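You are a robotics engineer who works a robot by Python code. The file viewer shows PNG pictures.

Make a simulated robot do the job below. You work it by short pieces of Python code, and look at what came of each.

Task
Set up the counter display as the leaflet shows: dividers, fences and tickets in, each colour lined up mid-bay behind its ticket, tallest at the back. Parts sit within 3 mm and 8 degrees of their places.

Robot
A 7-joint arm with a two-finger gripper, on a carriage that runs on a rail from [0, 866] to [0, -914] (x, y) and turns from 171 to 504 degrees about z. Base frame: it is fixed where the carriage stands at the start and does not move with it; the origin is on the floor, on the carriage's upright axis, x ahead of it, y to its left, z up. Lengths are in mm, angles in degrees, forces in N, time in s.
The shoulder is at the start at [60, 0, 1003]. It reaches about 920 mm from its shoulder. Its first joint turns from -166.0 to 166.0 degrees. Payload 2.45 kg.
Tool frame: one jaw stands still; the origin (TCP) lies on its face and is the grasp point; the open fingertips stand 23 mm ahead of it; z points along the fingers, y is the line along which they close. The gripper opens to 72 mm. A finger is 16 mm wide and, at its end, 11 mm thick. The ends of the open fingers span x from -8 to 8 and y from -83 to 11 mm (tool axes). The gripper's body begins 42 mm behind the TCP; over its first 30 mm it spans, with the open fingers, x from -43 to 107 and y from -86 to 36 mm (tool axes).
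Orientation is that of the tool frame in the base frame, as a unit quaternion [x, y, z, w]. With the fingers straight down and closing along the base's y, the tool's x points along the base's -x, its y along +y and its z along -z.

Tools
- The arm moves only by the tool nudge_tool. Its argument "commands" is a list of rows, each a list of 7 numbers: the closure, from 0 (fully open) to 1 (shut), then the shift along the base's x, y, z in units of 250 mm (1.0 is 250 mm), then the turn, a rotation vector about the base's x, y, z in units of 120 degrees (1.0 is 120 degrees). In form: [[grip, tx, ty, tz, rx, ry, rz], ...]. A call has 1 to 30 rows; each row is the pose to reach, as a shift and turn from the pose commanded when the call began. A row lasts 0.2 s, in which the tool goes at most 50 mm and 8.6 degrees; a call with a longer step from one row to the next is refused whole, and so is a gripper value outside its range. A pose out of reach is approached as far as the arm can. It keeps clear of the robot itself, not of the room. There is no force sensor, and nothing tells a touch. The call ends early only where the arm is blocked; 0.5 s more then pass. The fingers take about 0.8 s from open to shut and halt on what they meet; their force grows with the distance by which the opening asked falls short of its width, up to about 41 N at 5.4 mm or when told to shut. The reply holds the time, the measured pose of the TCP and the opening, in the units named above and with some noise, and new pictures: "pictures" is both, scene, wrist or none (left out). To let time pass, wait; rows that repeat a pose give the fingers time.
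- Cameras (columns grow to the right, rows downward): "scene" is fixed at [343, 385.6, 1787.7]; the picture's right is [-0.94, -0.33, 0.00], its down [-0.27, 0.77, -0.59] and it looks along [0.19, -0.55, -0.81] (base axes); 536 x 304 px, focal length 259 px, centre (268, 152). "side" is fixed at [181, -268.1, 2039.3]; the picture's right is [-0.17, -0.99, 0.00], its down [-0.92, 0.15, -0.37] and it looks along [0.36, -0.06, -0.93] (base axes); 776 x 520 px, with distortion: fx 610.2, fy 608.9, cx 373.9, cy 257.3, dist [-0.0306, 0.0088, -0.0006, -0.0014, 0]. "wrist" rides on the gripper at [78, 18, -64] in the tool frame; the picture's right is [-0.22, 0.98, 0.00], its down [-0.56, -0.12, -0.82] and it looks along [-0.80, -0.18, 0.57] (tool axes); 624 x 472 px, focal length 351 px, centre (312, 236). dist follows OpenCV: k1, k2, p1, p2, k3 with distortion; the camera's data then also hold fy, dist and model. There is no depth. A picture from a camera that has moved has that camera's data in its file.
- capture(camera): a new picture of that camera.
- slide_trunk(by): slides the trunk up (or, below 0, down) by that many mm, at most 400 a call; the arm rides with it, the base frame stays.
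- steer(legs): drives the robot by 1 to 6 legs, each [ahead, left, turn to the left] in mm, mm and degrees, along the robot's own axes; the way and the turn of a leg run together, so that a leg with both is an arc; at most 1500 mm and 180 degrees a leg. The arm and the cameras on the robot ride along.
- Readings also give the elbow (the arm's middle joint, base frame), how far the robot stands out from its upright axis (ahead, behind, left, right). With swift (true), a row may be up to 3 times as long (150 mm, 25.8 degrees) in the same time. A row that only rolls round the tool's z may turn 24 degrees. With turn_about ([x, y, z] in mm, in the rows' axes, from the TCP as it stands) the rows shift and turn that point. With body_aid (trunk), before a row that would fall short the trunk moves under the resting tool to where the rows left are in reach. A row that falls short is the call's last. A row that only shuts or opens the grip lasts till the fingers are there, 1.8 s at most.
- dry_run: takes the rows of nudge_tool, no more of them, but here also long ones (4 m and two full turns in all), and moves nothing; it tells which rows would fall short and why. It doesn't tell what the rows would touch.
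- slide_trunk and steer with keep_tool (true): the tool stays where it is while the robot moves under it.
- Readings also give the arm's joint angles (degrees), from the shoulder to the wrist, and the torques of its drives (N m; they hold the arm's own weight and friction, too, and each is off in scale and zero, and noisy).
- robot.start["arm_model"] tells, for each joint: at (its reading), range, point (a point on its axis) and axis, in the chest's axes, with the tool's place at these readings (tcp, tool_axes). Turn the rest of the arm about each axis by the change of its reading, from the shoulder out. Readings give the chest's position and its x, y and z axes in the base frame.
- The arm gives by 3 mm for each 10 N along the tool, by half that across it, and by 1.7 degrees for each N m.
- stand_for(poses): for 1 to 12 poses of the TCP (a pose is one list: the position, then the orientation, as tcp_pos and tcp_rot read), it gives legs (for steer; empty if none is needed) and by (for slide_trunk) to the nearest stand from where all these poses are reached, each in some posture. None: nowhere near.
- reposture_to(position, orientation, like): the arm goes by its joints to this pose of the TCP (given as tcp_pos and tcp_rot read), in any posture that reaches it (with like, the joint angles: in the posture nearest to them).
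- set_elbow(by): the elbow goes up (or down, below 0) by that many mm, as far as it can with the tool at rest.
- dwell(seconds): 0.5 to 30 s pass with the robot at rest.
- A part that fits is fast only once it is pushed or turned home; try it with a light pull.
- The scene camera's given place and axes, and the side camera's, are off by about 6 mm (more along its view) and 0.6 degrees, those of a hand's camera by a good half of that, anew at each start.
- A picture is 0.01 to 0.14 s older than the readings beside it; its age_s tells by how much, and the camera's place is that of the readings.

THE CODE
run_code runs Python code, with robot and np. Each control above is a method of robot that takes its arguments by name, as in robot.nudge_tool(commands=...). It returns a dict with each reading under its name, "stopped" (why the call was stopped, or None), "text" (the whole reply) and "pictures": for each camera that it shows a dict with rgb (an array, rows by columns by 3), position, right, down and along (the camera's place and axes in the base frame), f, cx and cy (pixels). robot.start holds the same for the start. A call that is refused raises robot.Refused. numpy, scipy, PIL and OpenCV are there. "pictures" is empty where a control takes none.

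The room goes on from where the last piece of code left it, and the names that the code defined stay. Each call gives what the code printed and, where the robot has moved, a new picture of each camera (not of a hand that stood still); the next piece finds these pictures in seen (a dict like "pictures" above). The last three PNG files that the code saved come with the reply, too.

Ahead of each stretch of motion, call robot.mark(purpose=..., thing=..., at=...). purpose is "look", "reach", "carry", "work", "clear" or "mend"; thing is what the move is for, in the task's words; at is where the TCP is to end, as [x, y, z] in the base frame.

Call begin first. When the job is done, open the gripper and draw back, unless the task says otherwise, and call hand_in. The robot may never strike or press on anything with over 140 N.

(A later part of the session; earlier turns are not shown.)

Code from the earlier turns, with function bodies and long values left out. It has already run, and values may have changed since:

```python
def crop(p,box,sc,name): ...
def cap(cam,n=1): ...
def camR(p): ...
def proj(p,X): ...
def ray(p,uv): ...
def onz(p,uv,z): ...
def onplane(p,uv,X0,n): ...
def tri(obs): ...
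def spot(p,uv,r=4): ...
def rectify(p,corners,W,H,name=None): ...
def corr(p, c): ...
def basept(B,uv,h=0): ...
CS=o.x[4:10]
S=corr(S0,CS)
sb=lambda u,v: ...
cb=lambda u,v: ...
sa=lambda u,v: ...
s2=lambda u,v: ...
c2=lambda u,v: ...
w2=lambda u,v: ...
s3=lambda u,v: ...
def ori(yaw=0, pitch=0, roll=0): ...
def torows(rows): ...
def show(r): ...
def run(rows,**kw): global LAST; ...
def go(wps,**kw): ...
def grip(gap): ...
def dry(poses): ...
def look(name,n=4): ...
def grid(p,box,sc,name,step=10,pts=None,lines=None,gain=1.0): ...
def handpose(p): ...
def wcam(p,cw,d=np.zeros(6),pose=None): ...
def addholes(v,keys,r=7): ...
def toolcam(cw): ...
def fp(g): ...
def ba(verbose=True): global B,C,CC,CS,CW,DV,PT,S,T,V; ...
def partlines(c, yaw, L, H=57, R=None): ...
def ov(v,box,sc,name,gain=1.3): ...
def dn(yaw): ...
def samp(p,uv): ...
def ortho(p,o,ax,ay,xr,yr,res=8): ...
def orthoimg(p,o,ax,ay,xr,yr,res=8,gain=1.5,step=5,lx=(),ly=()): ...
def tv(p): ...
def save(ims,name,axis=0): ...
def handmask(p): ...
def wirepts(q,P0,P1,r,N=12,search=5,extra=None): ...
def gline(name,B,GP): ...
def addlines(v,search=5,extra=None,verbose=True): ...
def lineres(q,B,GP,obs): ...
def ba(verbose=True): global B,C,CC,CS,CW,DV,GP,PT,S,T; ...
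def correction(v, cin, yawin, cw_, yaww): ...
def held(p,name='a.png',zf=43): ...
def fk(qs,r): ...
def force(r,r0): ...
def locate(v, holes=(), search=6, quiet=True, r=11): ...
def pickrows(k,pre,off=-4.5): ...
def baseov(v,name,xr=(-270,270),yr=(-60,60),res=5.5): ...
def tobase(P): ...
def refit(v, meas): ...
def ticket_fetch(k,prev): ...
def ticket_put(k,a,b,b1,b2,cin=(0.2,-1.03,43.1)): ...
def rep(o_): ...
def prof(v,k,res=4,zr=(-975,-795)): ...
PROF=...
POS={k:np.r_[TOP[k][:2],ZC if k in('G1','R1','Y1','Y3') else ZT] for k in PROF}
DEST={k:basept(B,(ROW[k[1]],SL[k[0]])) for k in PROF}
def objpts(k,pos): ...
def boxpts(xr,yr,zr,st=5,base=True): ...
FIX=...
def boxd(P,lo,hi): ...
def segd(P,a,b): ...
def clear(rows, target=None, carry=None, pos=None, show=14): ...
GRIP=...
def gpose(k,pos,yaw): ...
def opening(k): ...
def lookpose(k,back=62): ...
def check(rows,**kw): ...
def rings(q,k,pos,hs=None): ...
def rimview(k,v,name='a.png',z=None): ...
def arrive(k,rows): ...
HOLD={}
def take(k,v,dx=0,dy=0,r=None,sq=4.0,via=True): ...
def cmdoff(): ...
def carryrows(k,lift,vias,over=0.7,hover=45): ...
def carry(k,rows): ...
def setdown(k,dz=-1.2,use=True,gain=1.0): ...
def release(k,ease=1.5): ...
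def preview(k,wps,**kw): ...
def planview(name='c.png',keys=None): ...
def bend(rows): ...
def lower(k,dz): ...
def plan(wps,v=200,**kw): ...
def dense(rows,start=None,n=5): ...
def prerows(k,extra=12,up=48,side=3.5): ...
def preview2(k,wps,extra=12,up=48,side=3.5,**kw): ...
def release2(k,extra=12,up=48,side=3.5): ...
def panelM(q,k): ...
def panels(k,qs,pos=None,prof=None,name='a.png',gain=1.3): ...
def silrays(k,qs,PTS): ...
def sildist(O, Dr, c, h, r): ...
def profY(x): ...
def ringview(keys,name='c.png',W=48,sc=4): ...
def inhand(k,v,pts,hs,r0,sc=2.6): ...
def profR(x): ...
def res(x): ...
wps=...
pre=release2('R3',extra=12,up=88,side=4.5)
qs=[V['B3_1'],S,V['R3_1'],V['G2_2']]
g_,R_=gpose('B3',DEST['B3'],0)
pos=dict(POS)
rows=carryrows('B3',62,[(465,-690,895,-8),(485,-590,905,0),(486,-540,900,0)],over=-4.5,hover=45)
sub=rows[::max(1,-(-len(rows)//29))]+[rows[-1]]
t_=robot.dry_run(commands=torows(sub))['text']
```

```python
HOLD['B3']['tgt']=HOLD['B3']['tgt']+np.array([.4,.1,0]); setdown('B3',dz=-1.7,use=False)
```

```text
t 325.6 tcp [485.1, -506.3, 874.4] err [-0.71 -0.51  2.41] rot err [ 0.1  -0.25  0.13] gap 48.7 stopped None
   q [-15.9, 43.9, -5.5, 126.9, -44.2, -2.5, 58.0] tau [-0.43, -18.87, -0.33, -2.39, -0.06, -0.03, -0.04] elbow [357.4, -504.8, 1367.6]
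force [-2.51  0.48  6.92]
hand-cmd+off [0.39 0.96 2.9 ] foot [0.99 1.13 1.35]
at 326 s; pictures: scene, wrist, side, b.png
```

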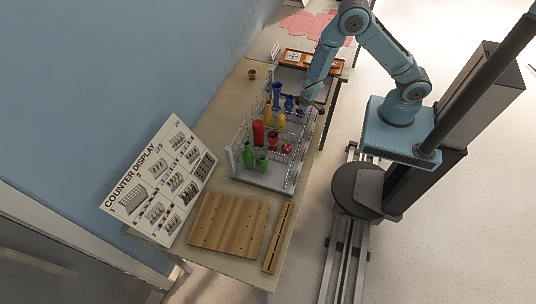

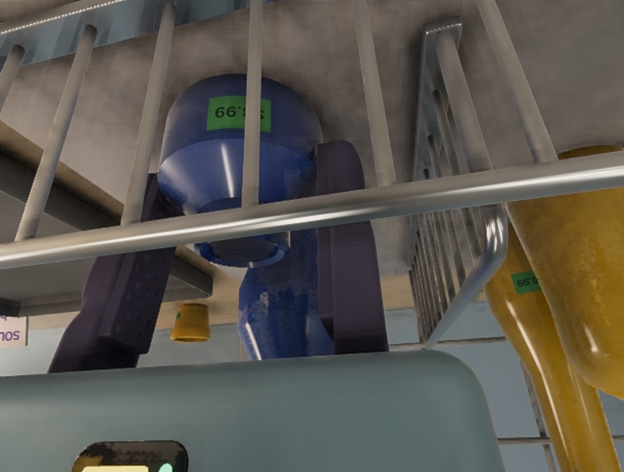

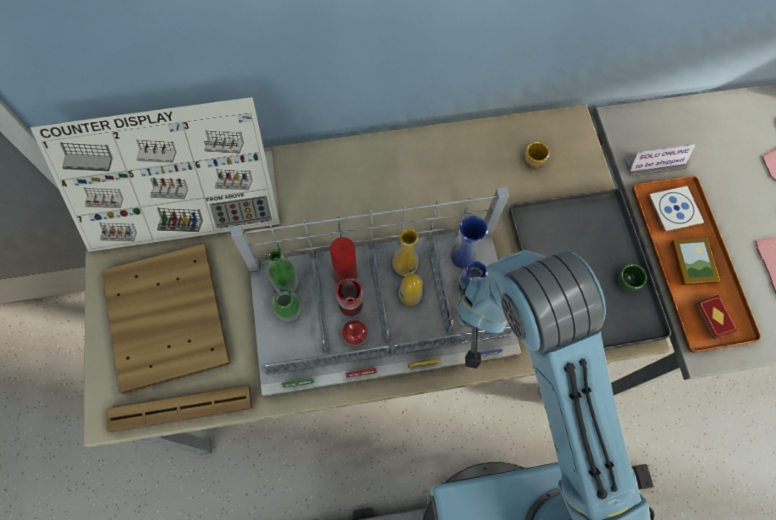

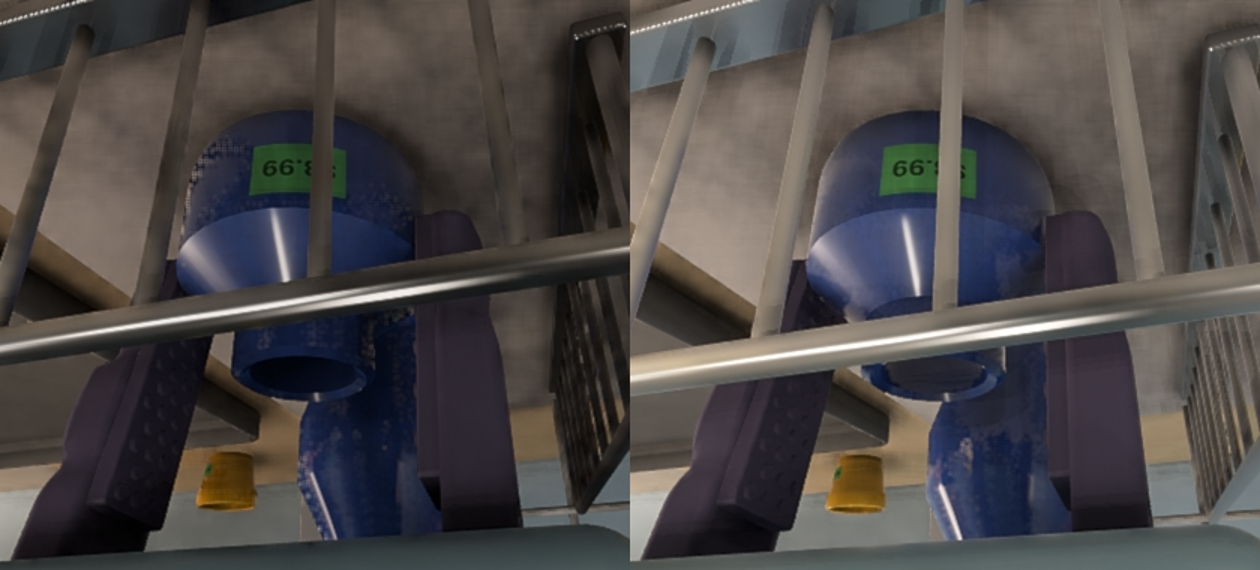

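```python
lp,lR=lookpose('G3',back=62); print(lp)
wps=[(np.array([475,-600,955.]),ori(-4,12)),(lp+np.array([-8,45,22.]),lR,opening('G3')),(lp,lR,opening('G3'),150)]
preview2('B3',wps,extra=15,up=78,side=5,v=230,blend=50)
g_,R_=gpose('G3',POS['G3'],GRIP['G3'][4]); print(g_); check([(g_,R_,70)],target='G3')
panels('G3',[V['B3_1'],S,V['B3_2'],V['R3_2']],name='b.png',gain=1.8)
```

```text
[ 507.25 -836.62  911.44]
0 [ 485.1 -502.4  876.8]   reach 402 B3-fing -1; fence-body 10
1 [ 483.2 -500.7  887.5]   reach 401 B3-fing 3
2 [ 478.2 -500.5  913.1]   reach 397 B3-fing 11
3 [ 473.9 -505.2  936.3]   reach 392 
4 [ 472.2 -523.9  950.3]   reach 387 
5 [ 473.7 -565.6  953.3]   reach 382 
6 [ 476.8 -608.7  952.7]   reach 380 
  reach 459 
rows 11
  reach 459 
every row is in reach
[ 522.57 -847.52  852.15]
rows 1
  reach 483 B3-body 12
every row is in reach
at 326 s; pictures: scene, wrist, side, b.png
```

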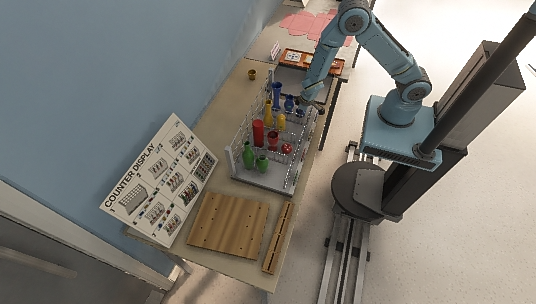

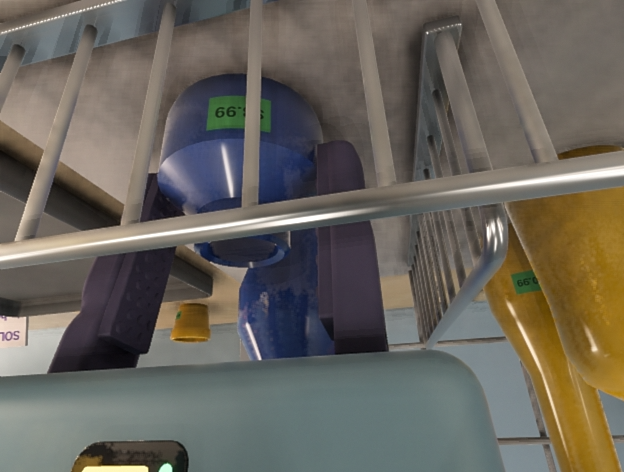

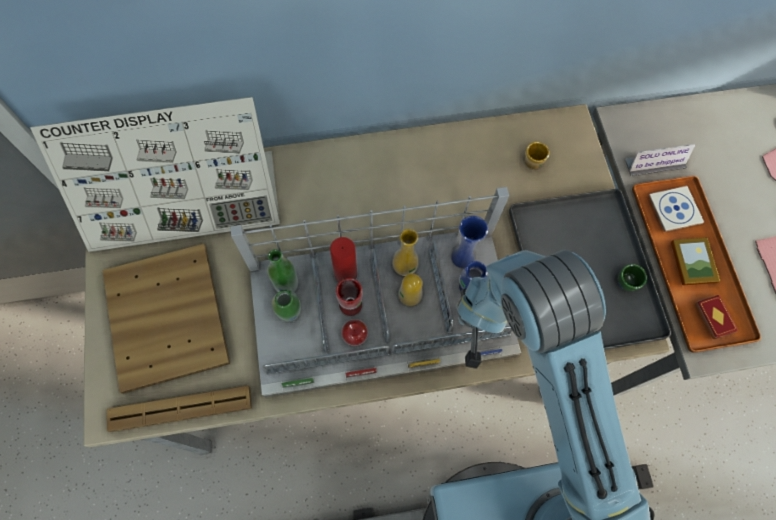

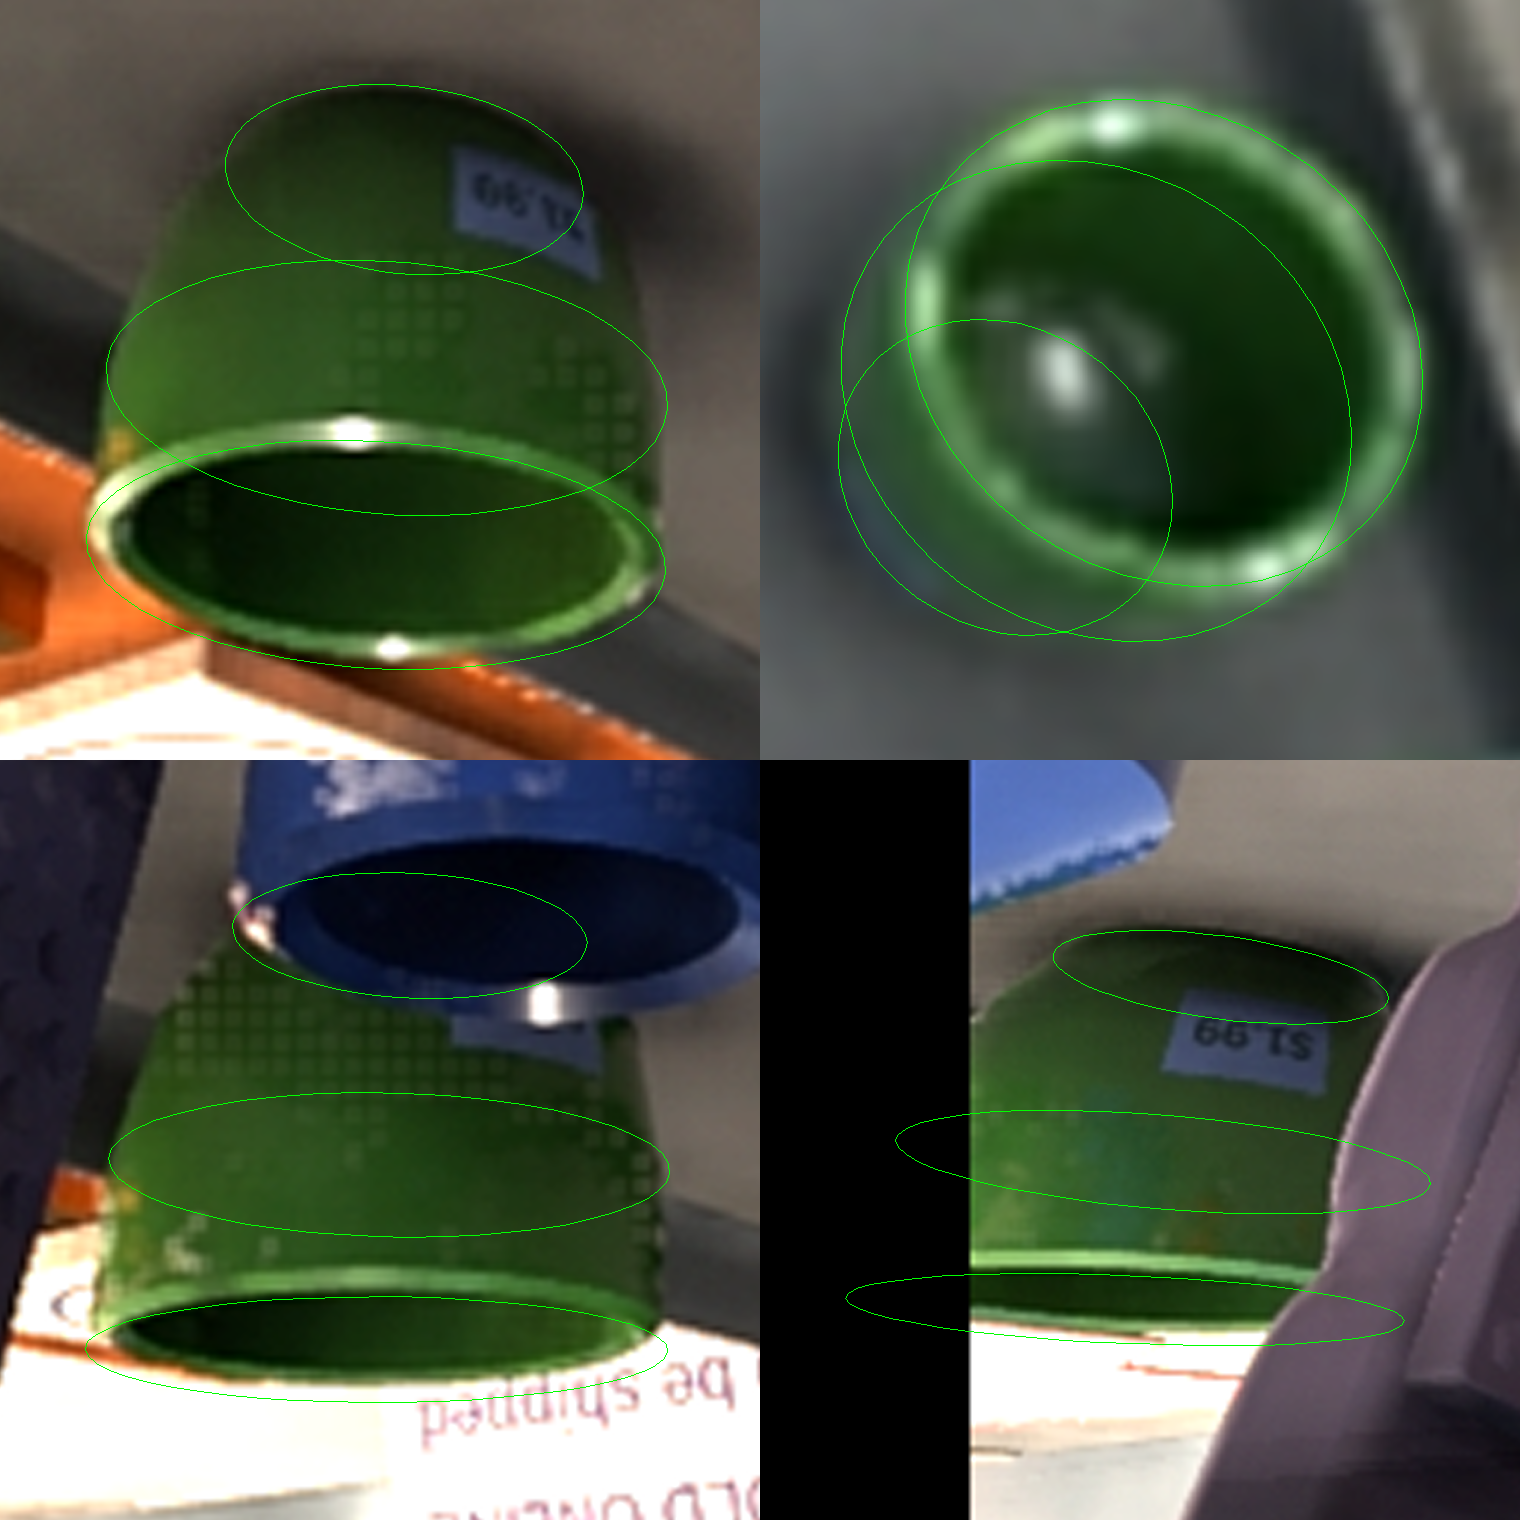

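```python
PROF['G3']=[(0,18),(11,23),(26,26.2),(40.7,26.6)]; GRIP['G3']=(37,26.5,9,17,-20,0)
lp,lR=lookpose('G3',back=62)
wps=[(np.array([475,-600,955.]),ori(-4,12)),(lp+np.array([-8,45,22.]),lR,opening('G3')),(lp,lR,opening('G3'),150)]
pre=release2('B3',extra=15,up=78,side=5); arrive('G3',plan(pre+wps,v=230,blend=50)); ringview(['R3','Y2','B2','B3'])
g_,R_=gpose('G3',DEST['G3'],0); pos=dict(POS); pos['G3']=DEST['G3']; clear([(g_,R_,53),(g_,R_,63),(g_+R_.apply([0,4,0]),R_,63)],target='G3',pos=pos,show=25)
```

```text
t 326.3 tcp [485.2, -506.3, 874.3] err [-0.61 -0.51  0.31] rot err [ 0.1  -0.25  0.13] gap 64.0 stopped None
   q [-16.0, 43.9, -5.6, 126.9, -44.2, -2.5, 58.0] tau [-0.24, -22.25, -0.57, -2.5, -0.07, -0.01, 0.0] elbow [357.4, -504.8, 1367.6]
t 329.6 tcp [506.2, -837.3, 911.2] err [-0.6  -0.31 -0.2 ] rot err [-0.02 -0.05 -0.14] gap 67.8 stopped None
   q [41.6, 43.5, 14.6, 115.7, -55.1, 9.4, 37.2] tau [-0.12, -23.48, 2.11, -4.64, -0.02, -0.1, -0.12] elbow [297.4, -784.1, 1364.9]
  reach 595 div-fing 10; fence-body 14; div-body 21; G2-body 25
at 330 s; pictures: scene, wrist, side, a.png, b.png, c.png
```

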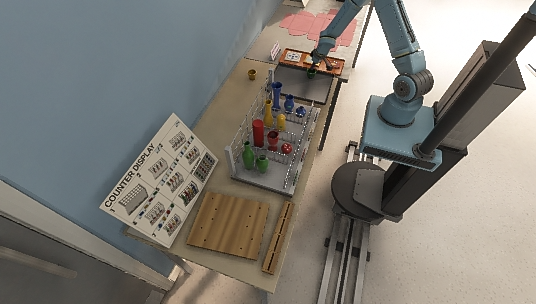

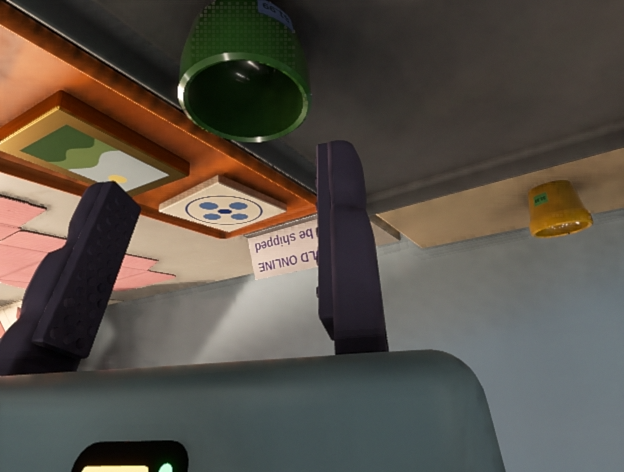

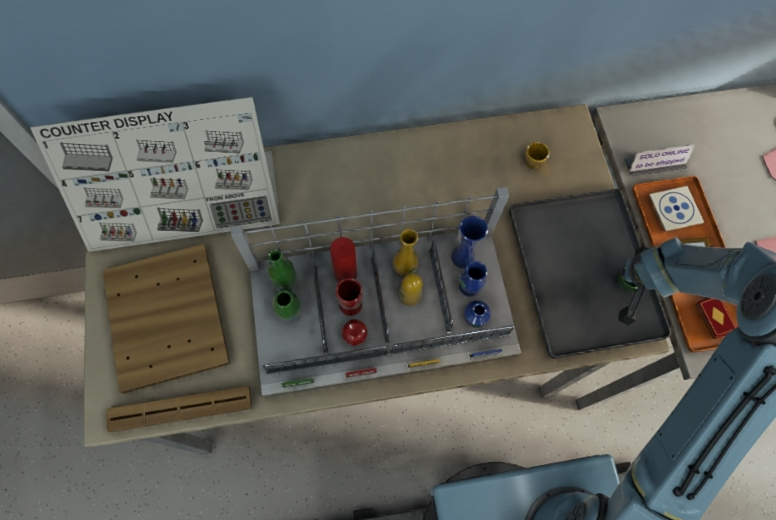

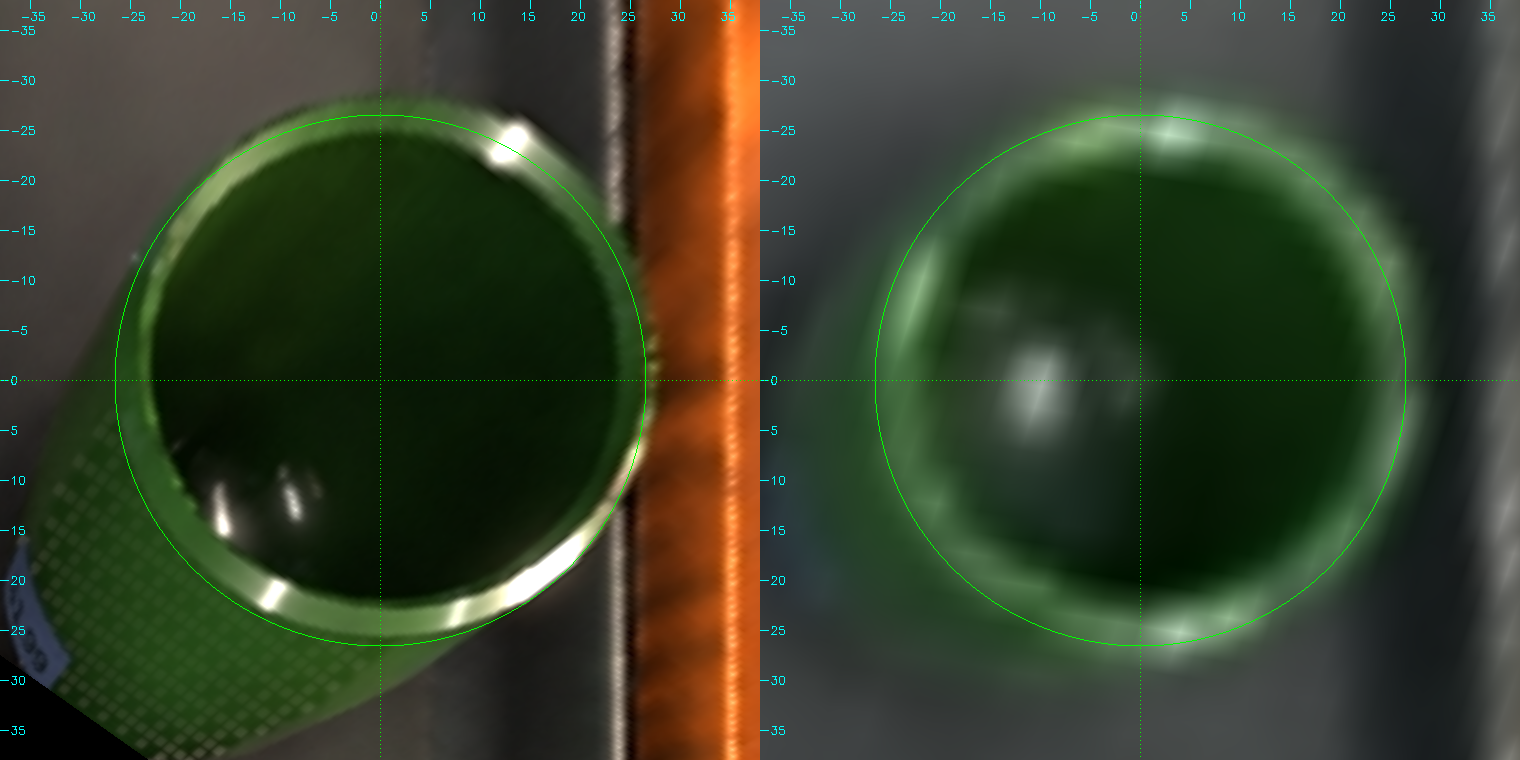

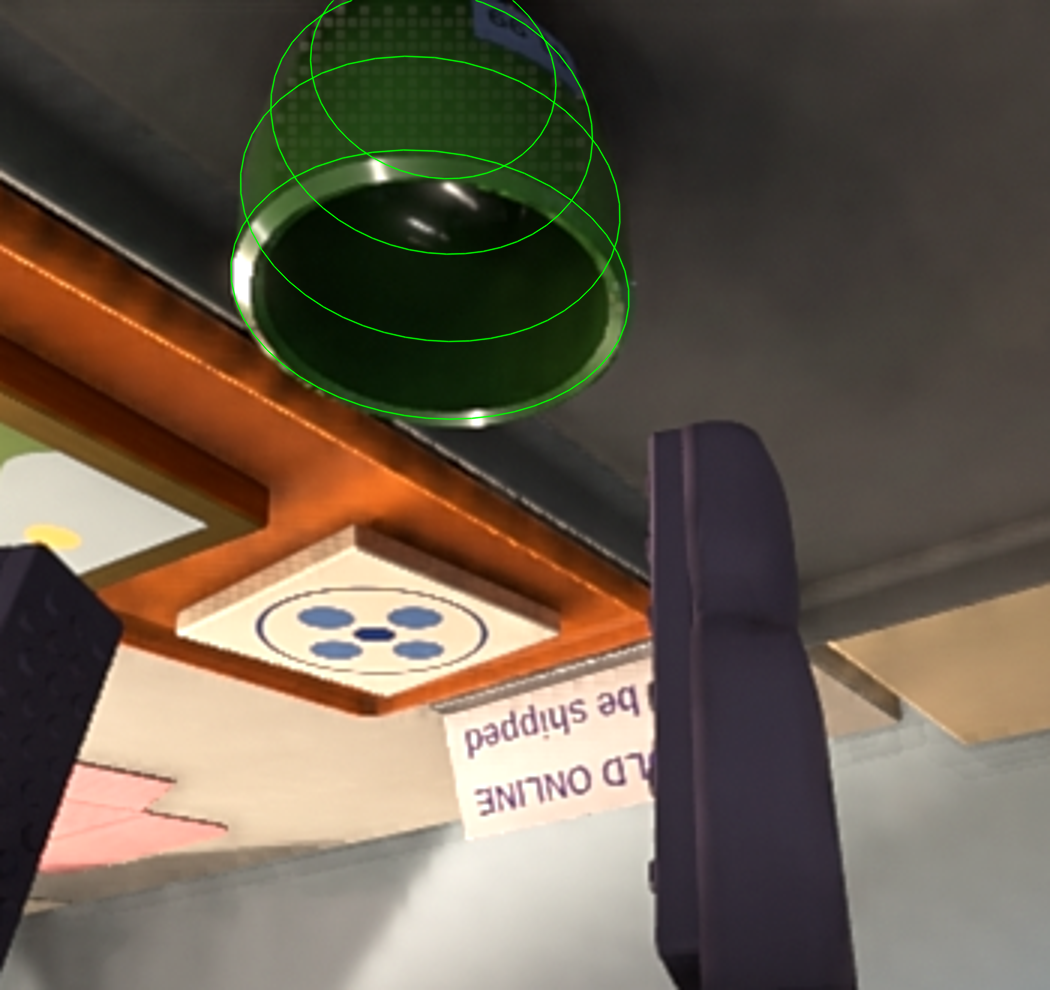

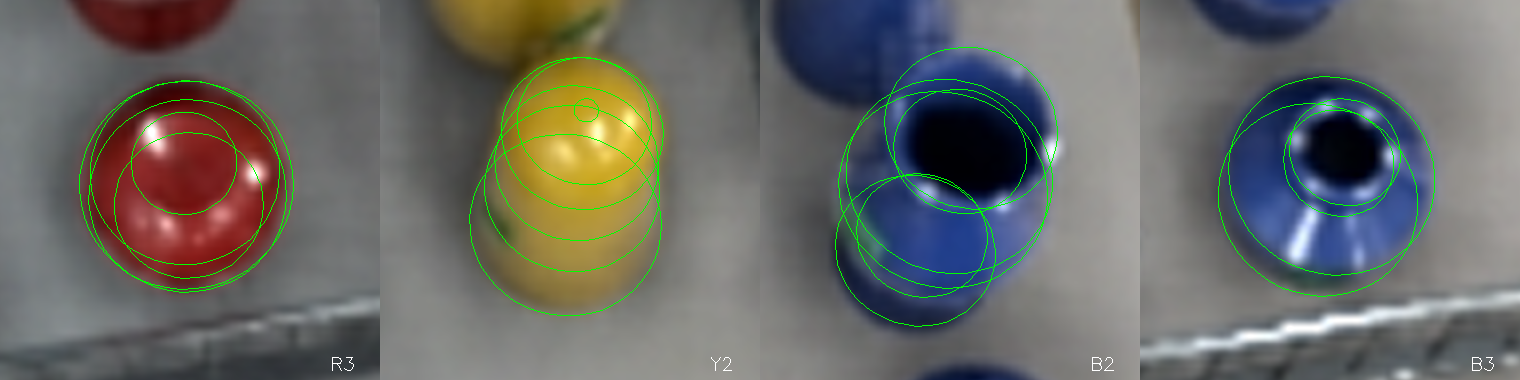

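```python
take('G3','G3_1',0.4,-0.1,26.7,sq=5.0)
rows=carryrows('G3',80,[(490,-700,915,-10),(478,-560,922,-3),(478,-280,922,0),(484,-175,920,0)],over=-4.5,hover=60)
sub=rows[::max(1,-(-len(rows)//29))]+[rows[-1]]; t_=robot.dry_run(commands=torows(sub))['text']; print(t_)
clear(dense(rows[:-2],n=3),carry=('G3',HOLD['G3']['cin'],HOLD['G3']['ax']),show=25)
```

```text
reach 484 
t 332.1 tcp [522.6, -848.2, 852.2] err [-1.08 -0.31  0.01] rot err [ 0.09 -0.07 -0.13] gap 53.0 stopped None
   q [36.1, 51.7, 7.3, 110.3, -54.2, 3.1, 40.2] tau [-0.52, -25.19, 0.94, -4.15, -0.04, -0.12, -0.02] elbow [339.5, -786.6, 1319.6]
off [0.44 0.44 0.09] tgt [ 486.66 -128.79  881.86]
  reach 592 G2-held 13
every row is in reach
  reach 592 G2-held 13; fence-held 19; div-held 23
at 332 s; pictures: scene, wrist, side, b.png
```

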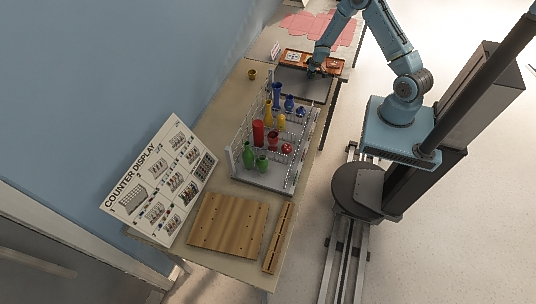

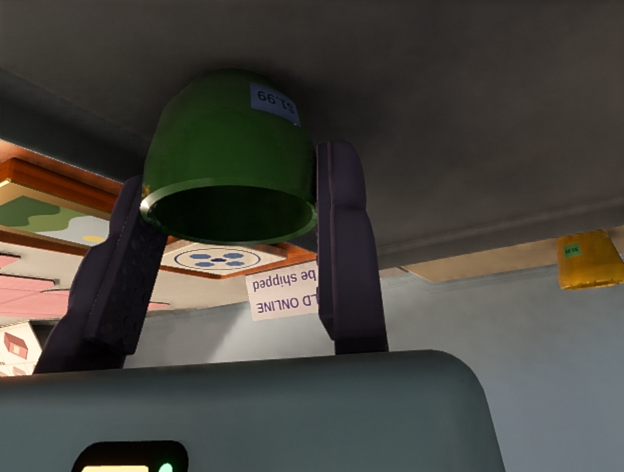

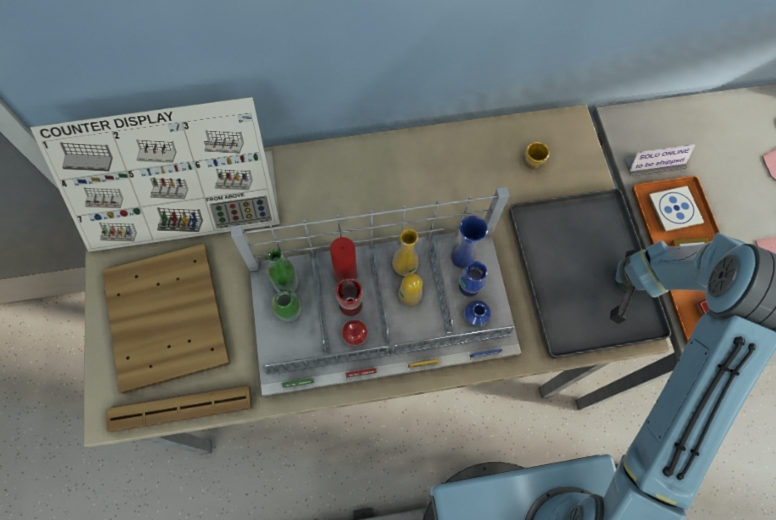

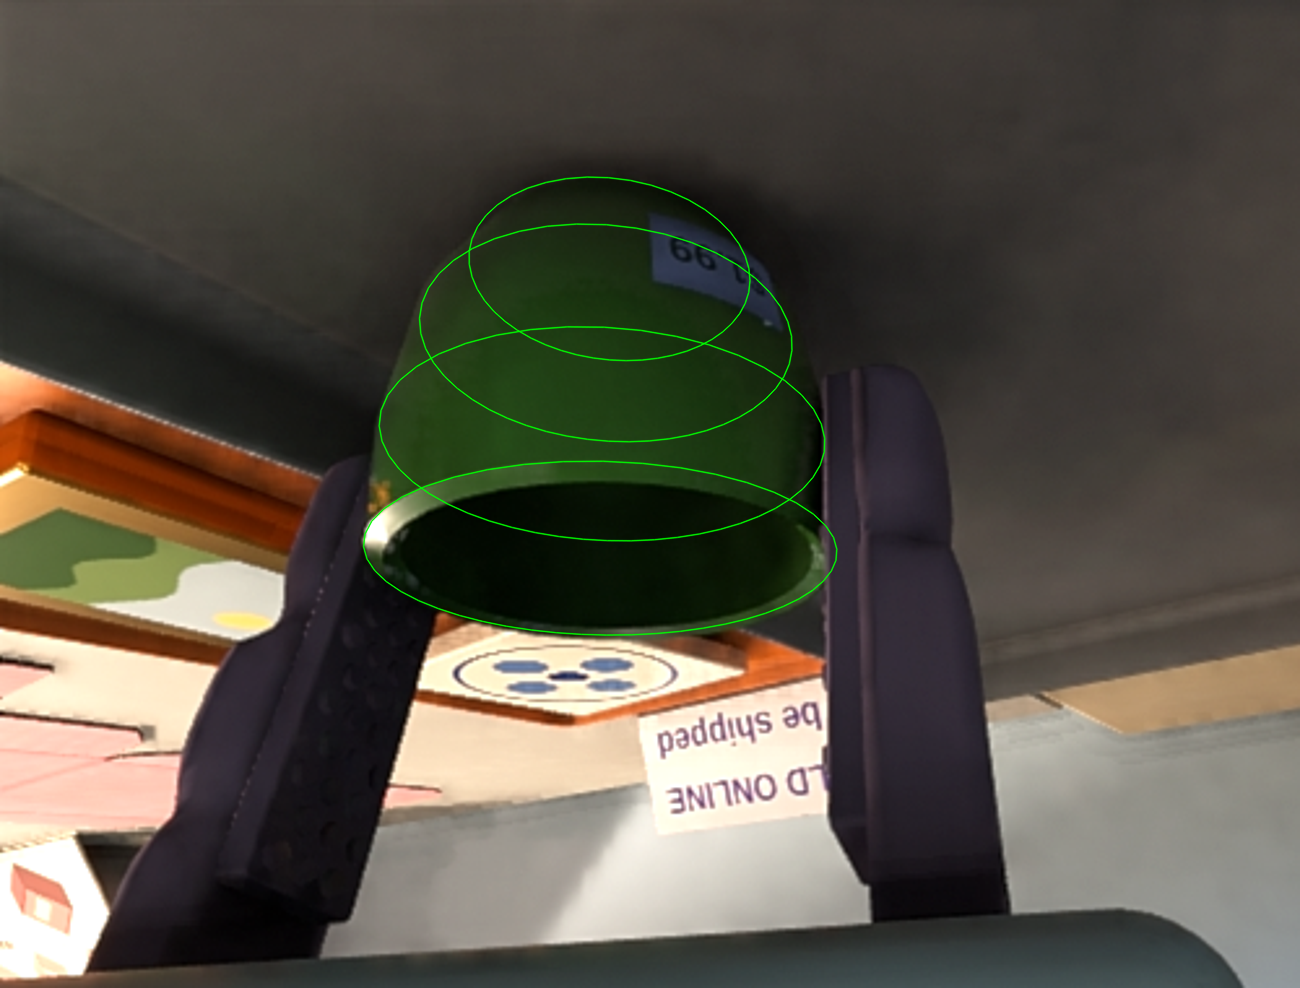

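```python
carry('G3',rows)
```

```text
t 337.6 tcp [487.7, -129.6, 887.1] err [ 1.04 -0.81  0.74] rot err [ 0.58 -0.25 -0.03] gap 53.0 stopped None
   q [-48.1, 56.4, 3.9, 85.5, -42.0, 35.6, 68.6] tau [-0.7, -29.92, 0.13, -6.1, -0.27, -0.05, -0.02] elbow [296.8, -315.7, 1291.7]
hand-cmd+off [ 0.75 -0.19  0.36] foot [0.91 0.24 4.1 ]
at 338 s; pictures: scene, wrist, side, b.png
```

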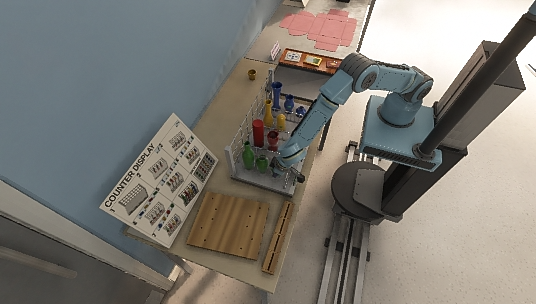

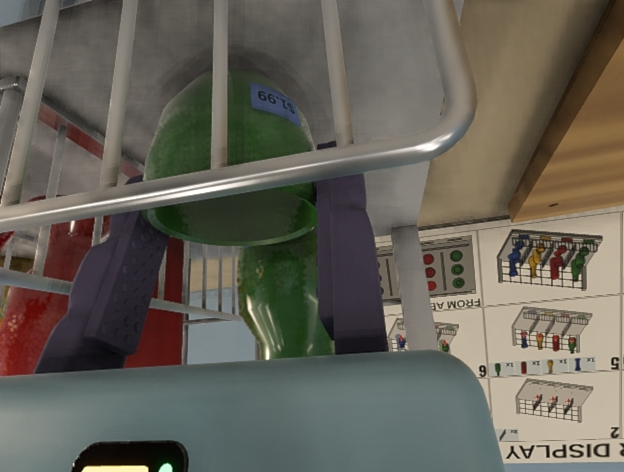

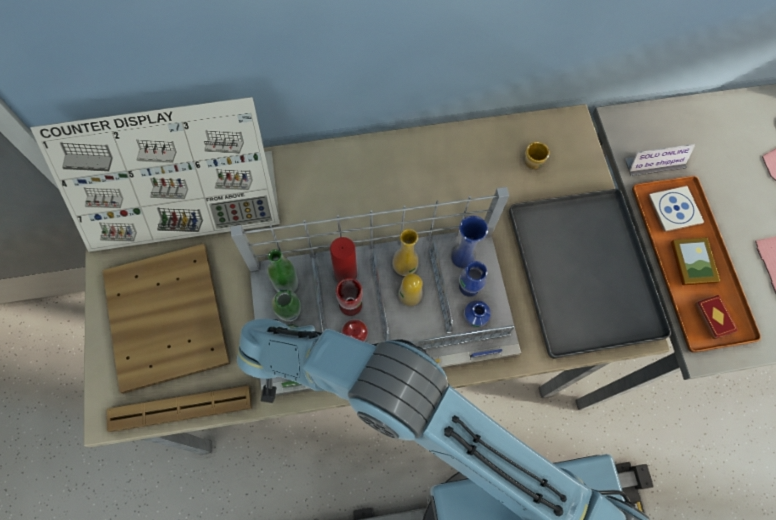

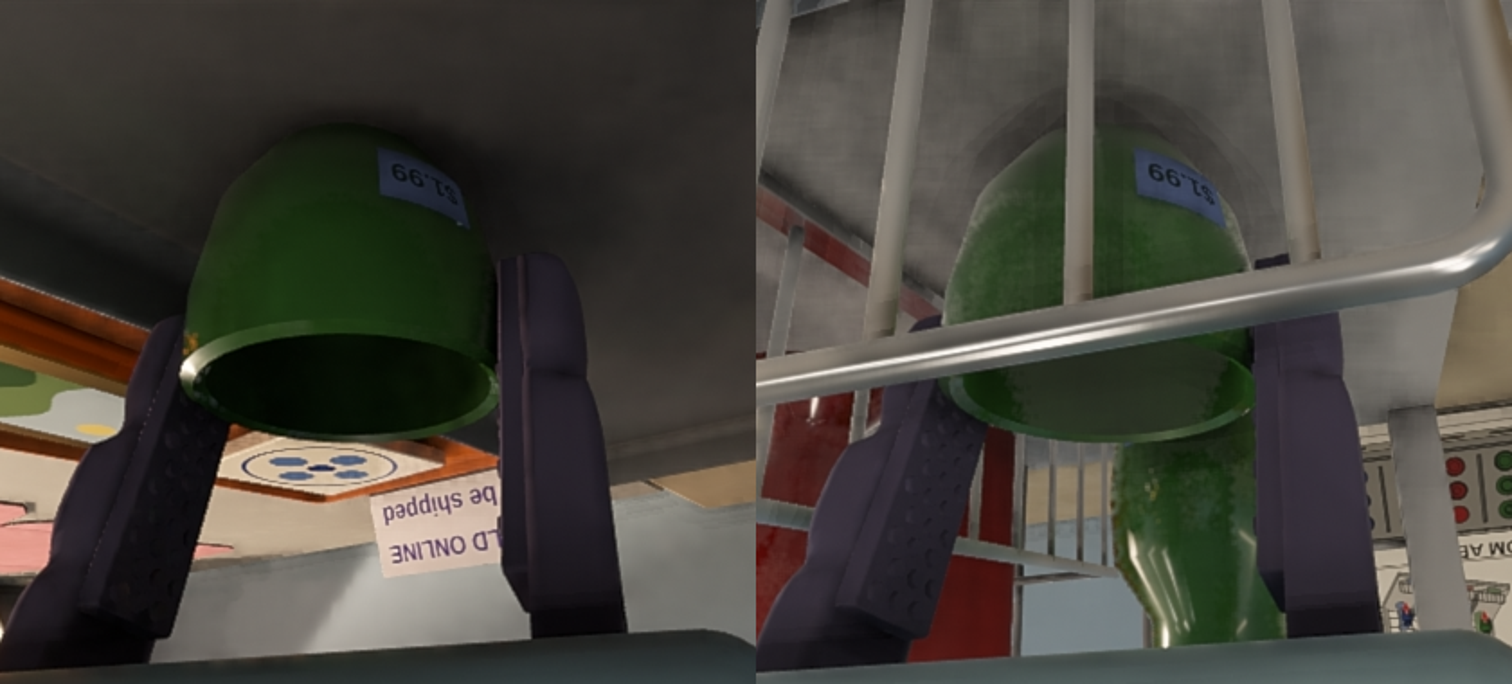

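```python
HOLD['G3']['tgt']=HOLD['G3']['tgt']+np.array([-.5,0,0]); setdown('G3',dz=-1.5,use=False)
```

```text
t 338.2 tcp [486.7, -129.6, 882.2] err [ 0.54 -0.81  1.84] rot err [ 0.45 -0.25  0.07] gap 53.0 stopped None
   q [-48.4, 56.8, 3.7, 85.4, -42.0, 35.3, 68.9] tau [-1.32, -26.11, 0.17, -5.1, -0.14, -0.19, 0.0] elbow [295.9, -314.4, 1285.8]
force [-0.65 -1.96  6.84]
hand-cmd+off [0.66 0.31 2.18] foot [ 0.38  0.67 -0.03]
at 338 s; pictures: scene, wrist, side, b.png
```

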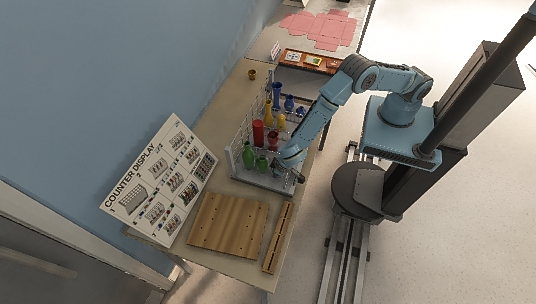

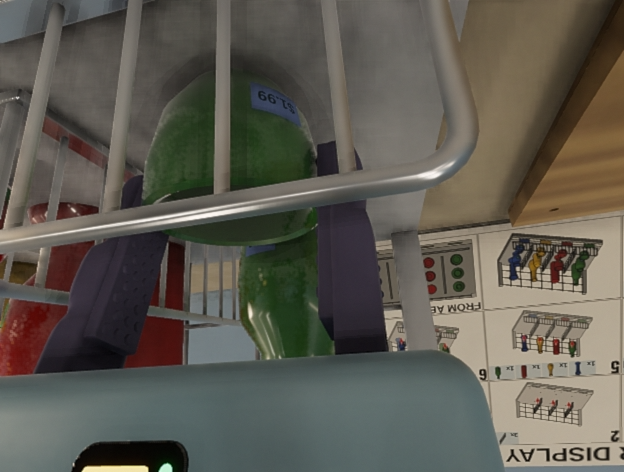

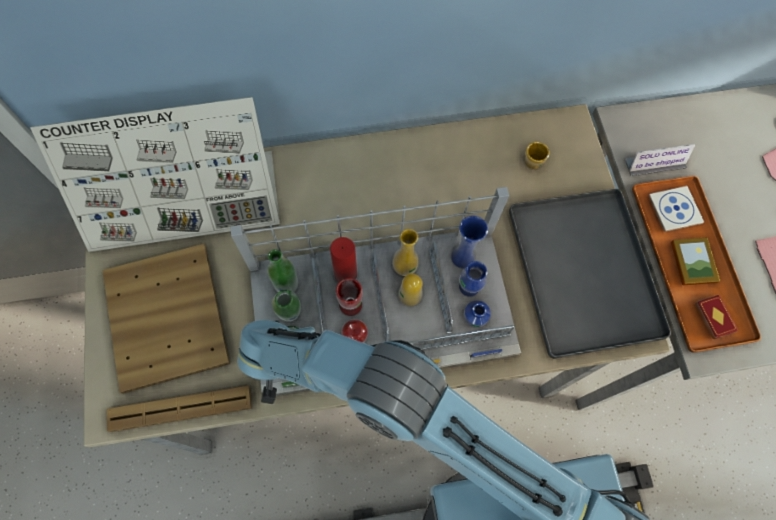

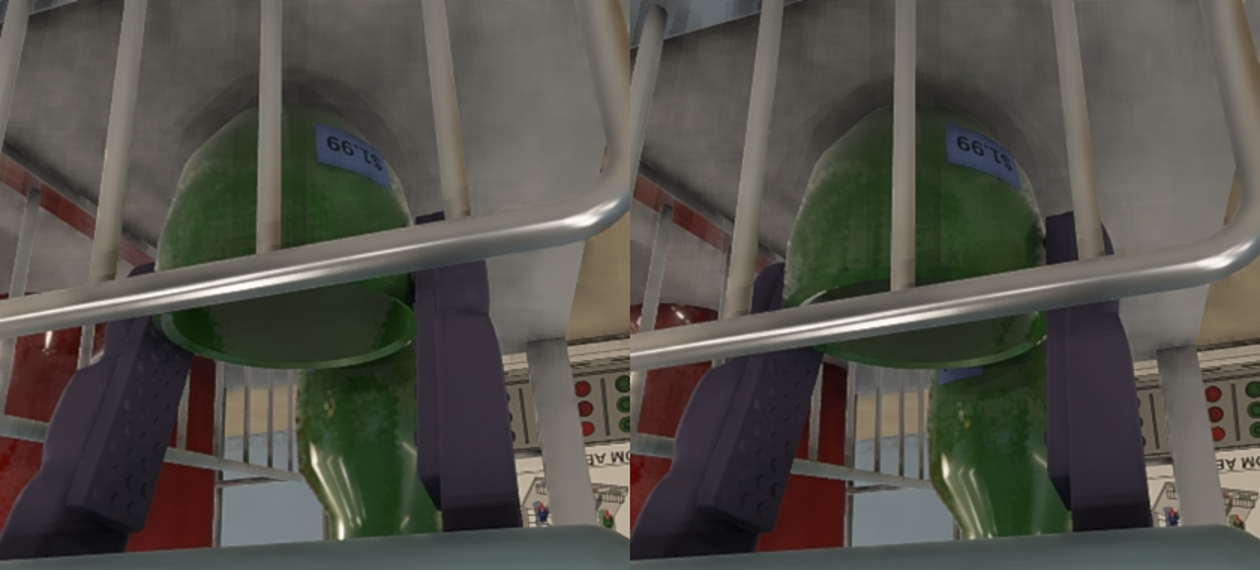

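```python
lp,lR=lookpose('Y3',back=62); print(lp)
wps=[(np.array([462,-220,972.]),None),(np.array([500,-640,975.]),ori(-6,22)),(np.array([640,-712,960.]),lR,opening('Y3')),(lp+np.array([-30,3,12.]),lR,opening('Y3')),(lp,lR,opening('Y3'),150)]
preview2('G3',wps,extra=11,up=82,side=4.5,v=230,blend=70)
g_,R_=gpose('Y3',POS['Y3'],GRIP['Y3'][4]); print(g_); check([(g_,R_,70)],target='Y3')
g_,R_=gpose('Y3',DEST['Y3'],0); pos=dict(POS); pos['Y3']=DEST['Y3']; pos['G3']=DEST['G3']; check([(g_,R_,53),(g_,R_,63),(g_+R_.apply([0,4,0]),R_,63)],target='Y3',pos=pos,show=35)
print(list(FIX))
panels('Y3',[V['B2_1'],corr(cap('side',5),CS),V['B2_2'],V['Y2_1']],name='b.png',gain=1.5)
```

```text
[ 812.88 -716.59  906.27]
0 [ 485.  -125.6  885.4]   reach 594 G3-fing 1; div-fing 10
1 [ 481.5 -124.2  897.5]   reach 594 G3-fing 4
2 [ 473.5 -124.   923.9]   reach 591 G3-fing 6
3 [ 466.5 -129.3  947.1]   reach 585 
4 [ 462.5 -149.   962.4]   reach 575 
5 [ 462.2 -191.7  968.5]   reach 555 
6 [ 463.9 -236.1  971.5]   reach 523 
  reach 679 
rows 22
  reach 679 
every row is in reach
[ 840.68 -726.57  851.53]
rows 1
  reach 712 
every row is in reach
rows 3
  reach 402 div-fing 9; fence-body 11; div-body 22; fence-fing 23; tickets-body 29
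every row is in reach
['grid', 'div', 'fence', 'tickets', 'wall', 'leaflet', 'sign']
at 338 s; pictures: scene, wrist, side, b.png
```

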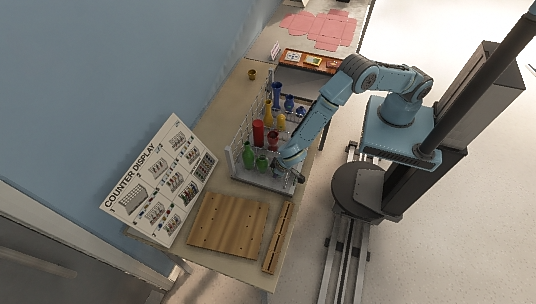

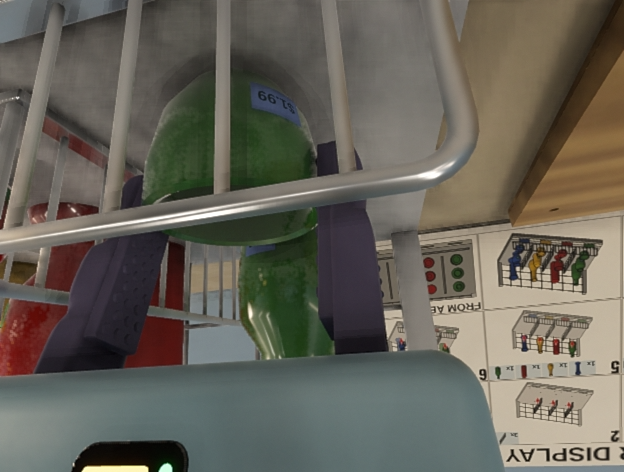

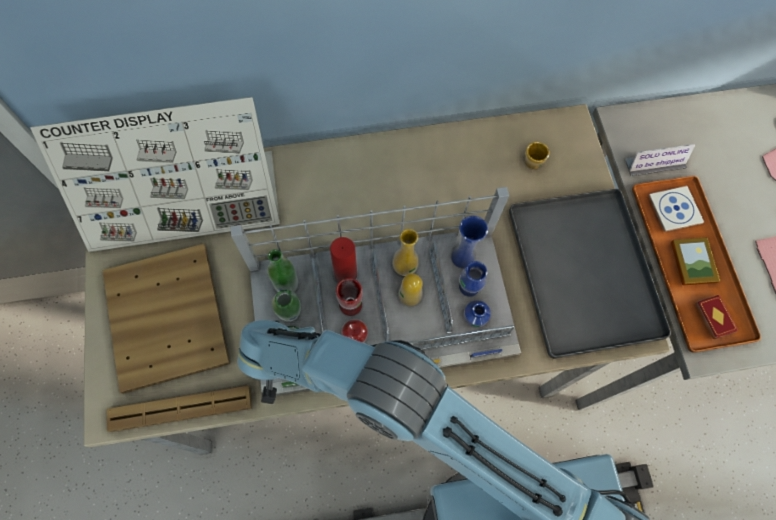

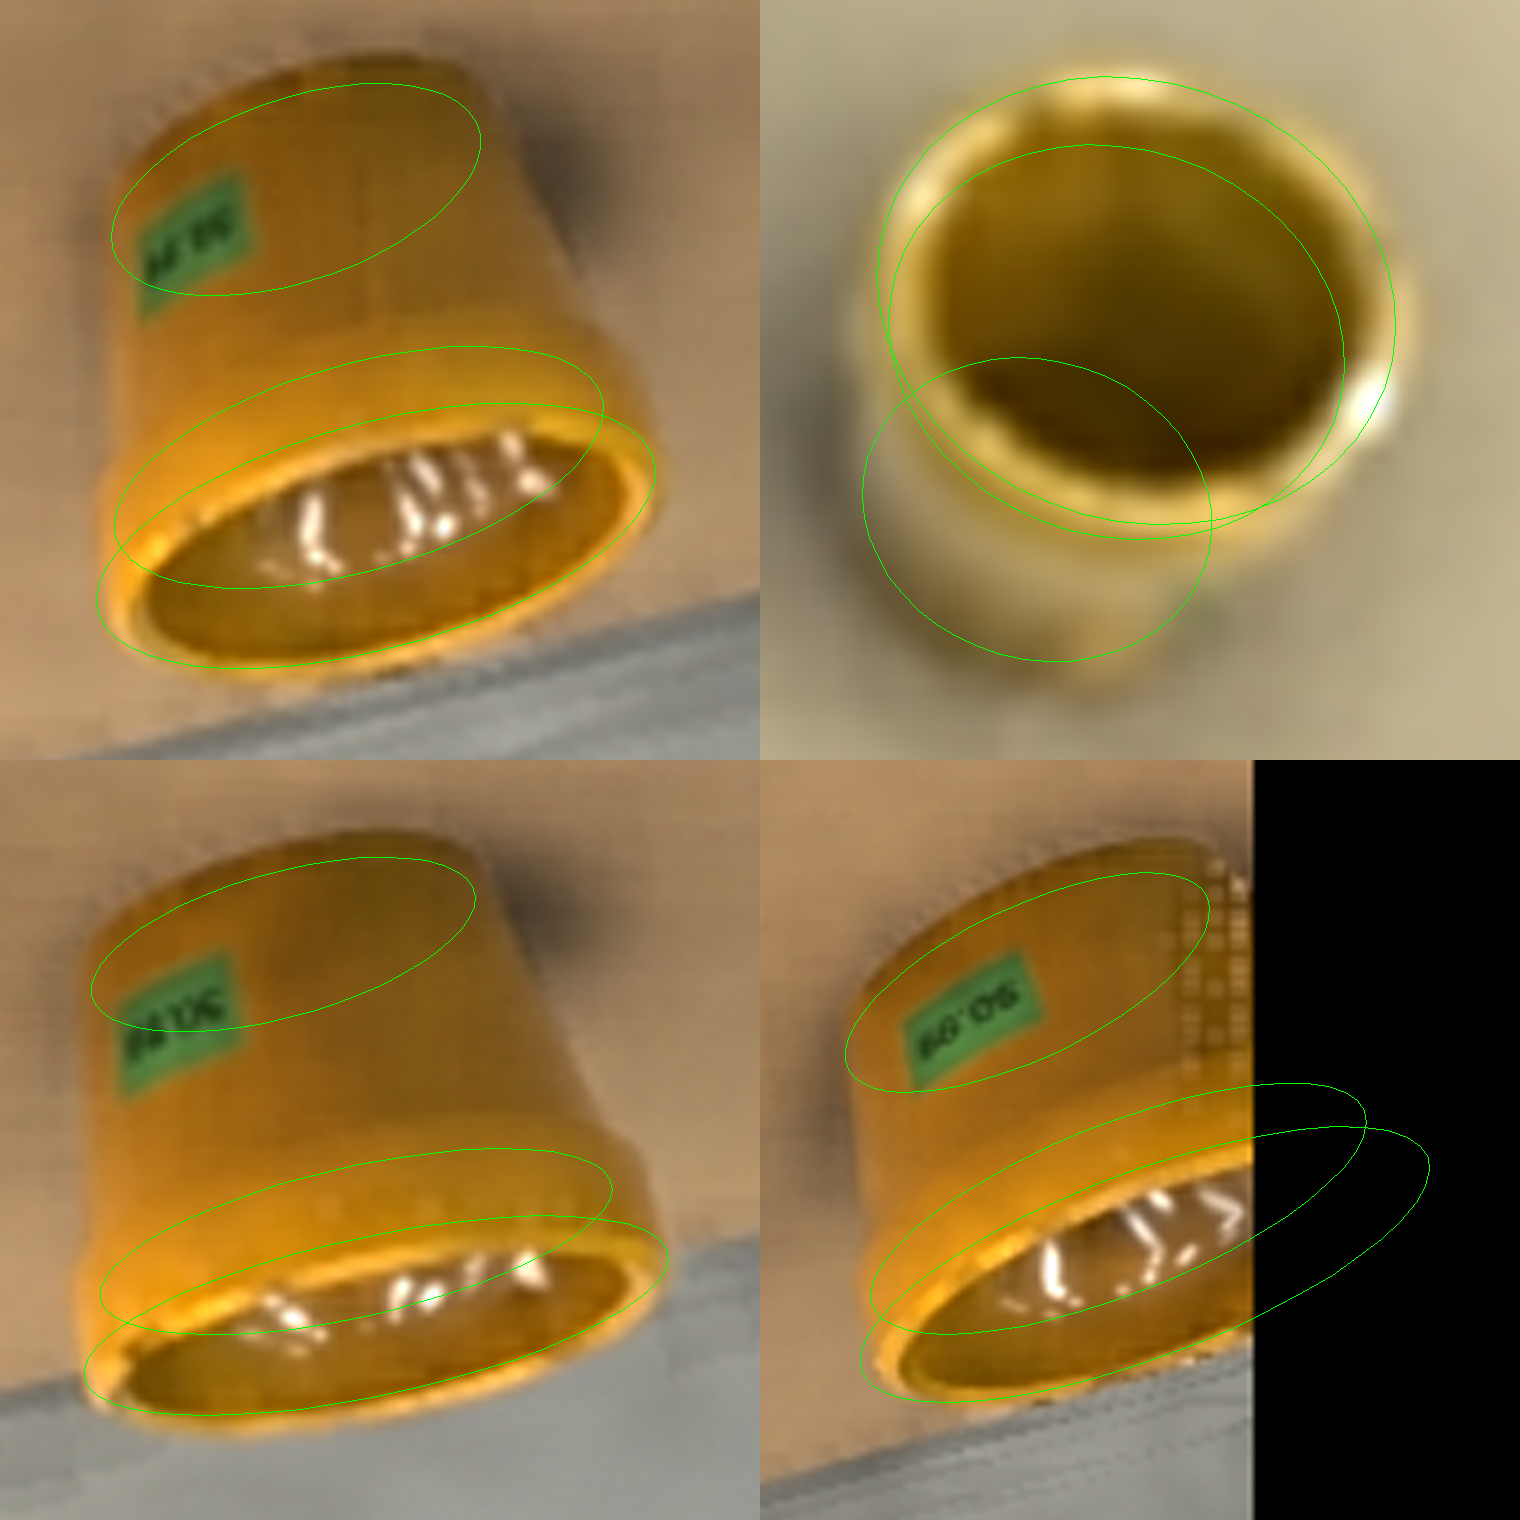

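```python
PROF['Y3']=[(-1,18.7),(31,23.8),(33,26),(42.4,26.2)]; GRIP['Y3']=(38.5,26.2,10,28,-10,0)
lp,lR=lookpose('Y3',back=62)
wps=[(np.array([462,-220,972.]),None),(np.array([500,-640,975.]),ori(-6,22)),(np.array([640,-712,960.]),lR,opening('Y3')),(lp+np.array([-30,3,12.]),lR,opening('Y3')),(lp,lR,opening('Y3'),150)]
pre=release2('G3',extra=11,up=82,side=4.5); arrive('Y3',plan(pre+wps,v=230,blend=70)); ringview(['G2','G3','R3','B3'])
```

```text
t 338.8 tcp [486.6, -129.4, 882.0] err [ 0.44 -0.61 -0.36] rot err [ 0.24 -0.25 -0.08] gap 63.8 stopped None
   q [-48.4, 56.9, 3.7, 85.3, -42.1, 35.7, 68.7] tau [-0.24, -29.21, 0.38, -5.55, -0.15, -0.12, 0.05] elbow [298.8, -315.2, 1286.0]
t 344.1 tcp [811.4, -717.0, 907.2] err [-1.51 -0.61  1.43] rot err [ 0.15  0.22 -0.02] gap 68.1 stopped None
   q [22.8, 70.5, 31.0, 57.4, -58.7, 39.4, 17.6] tau [-0.75, -31.79, 3.72, -6.47, -0.34, -0.46, -0.02] elbow [430.1, -719.8, 1203.0]
at 344 s; pictures: scene, wrist, side, a.png, b.png, c.png
```

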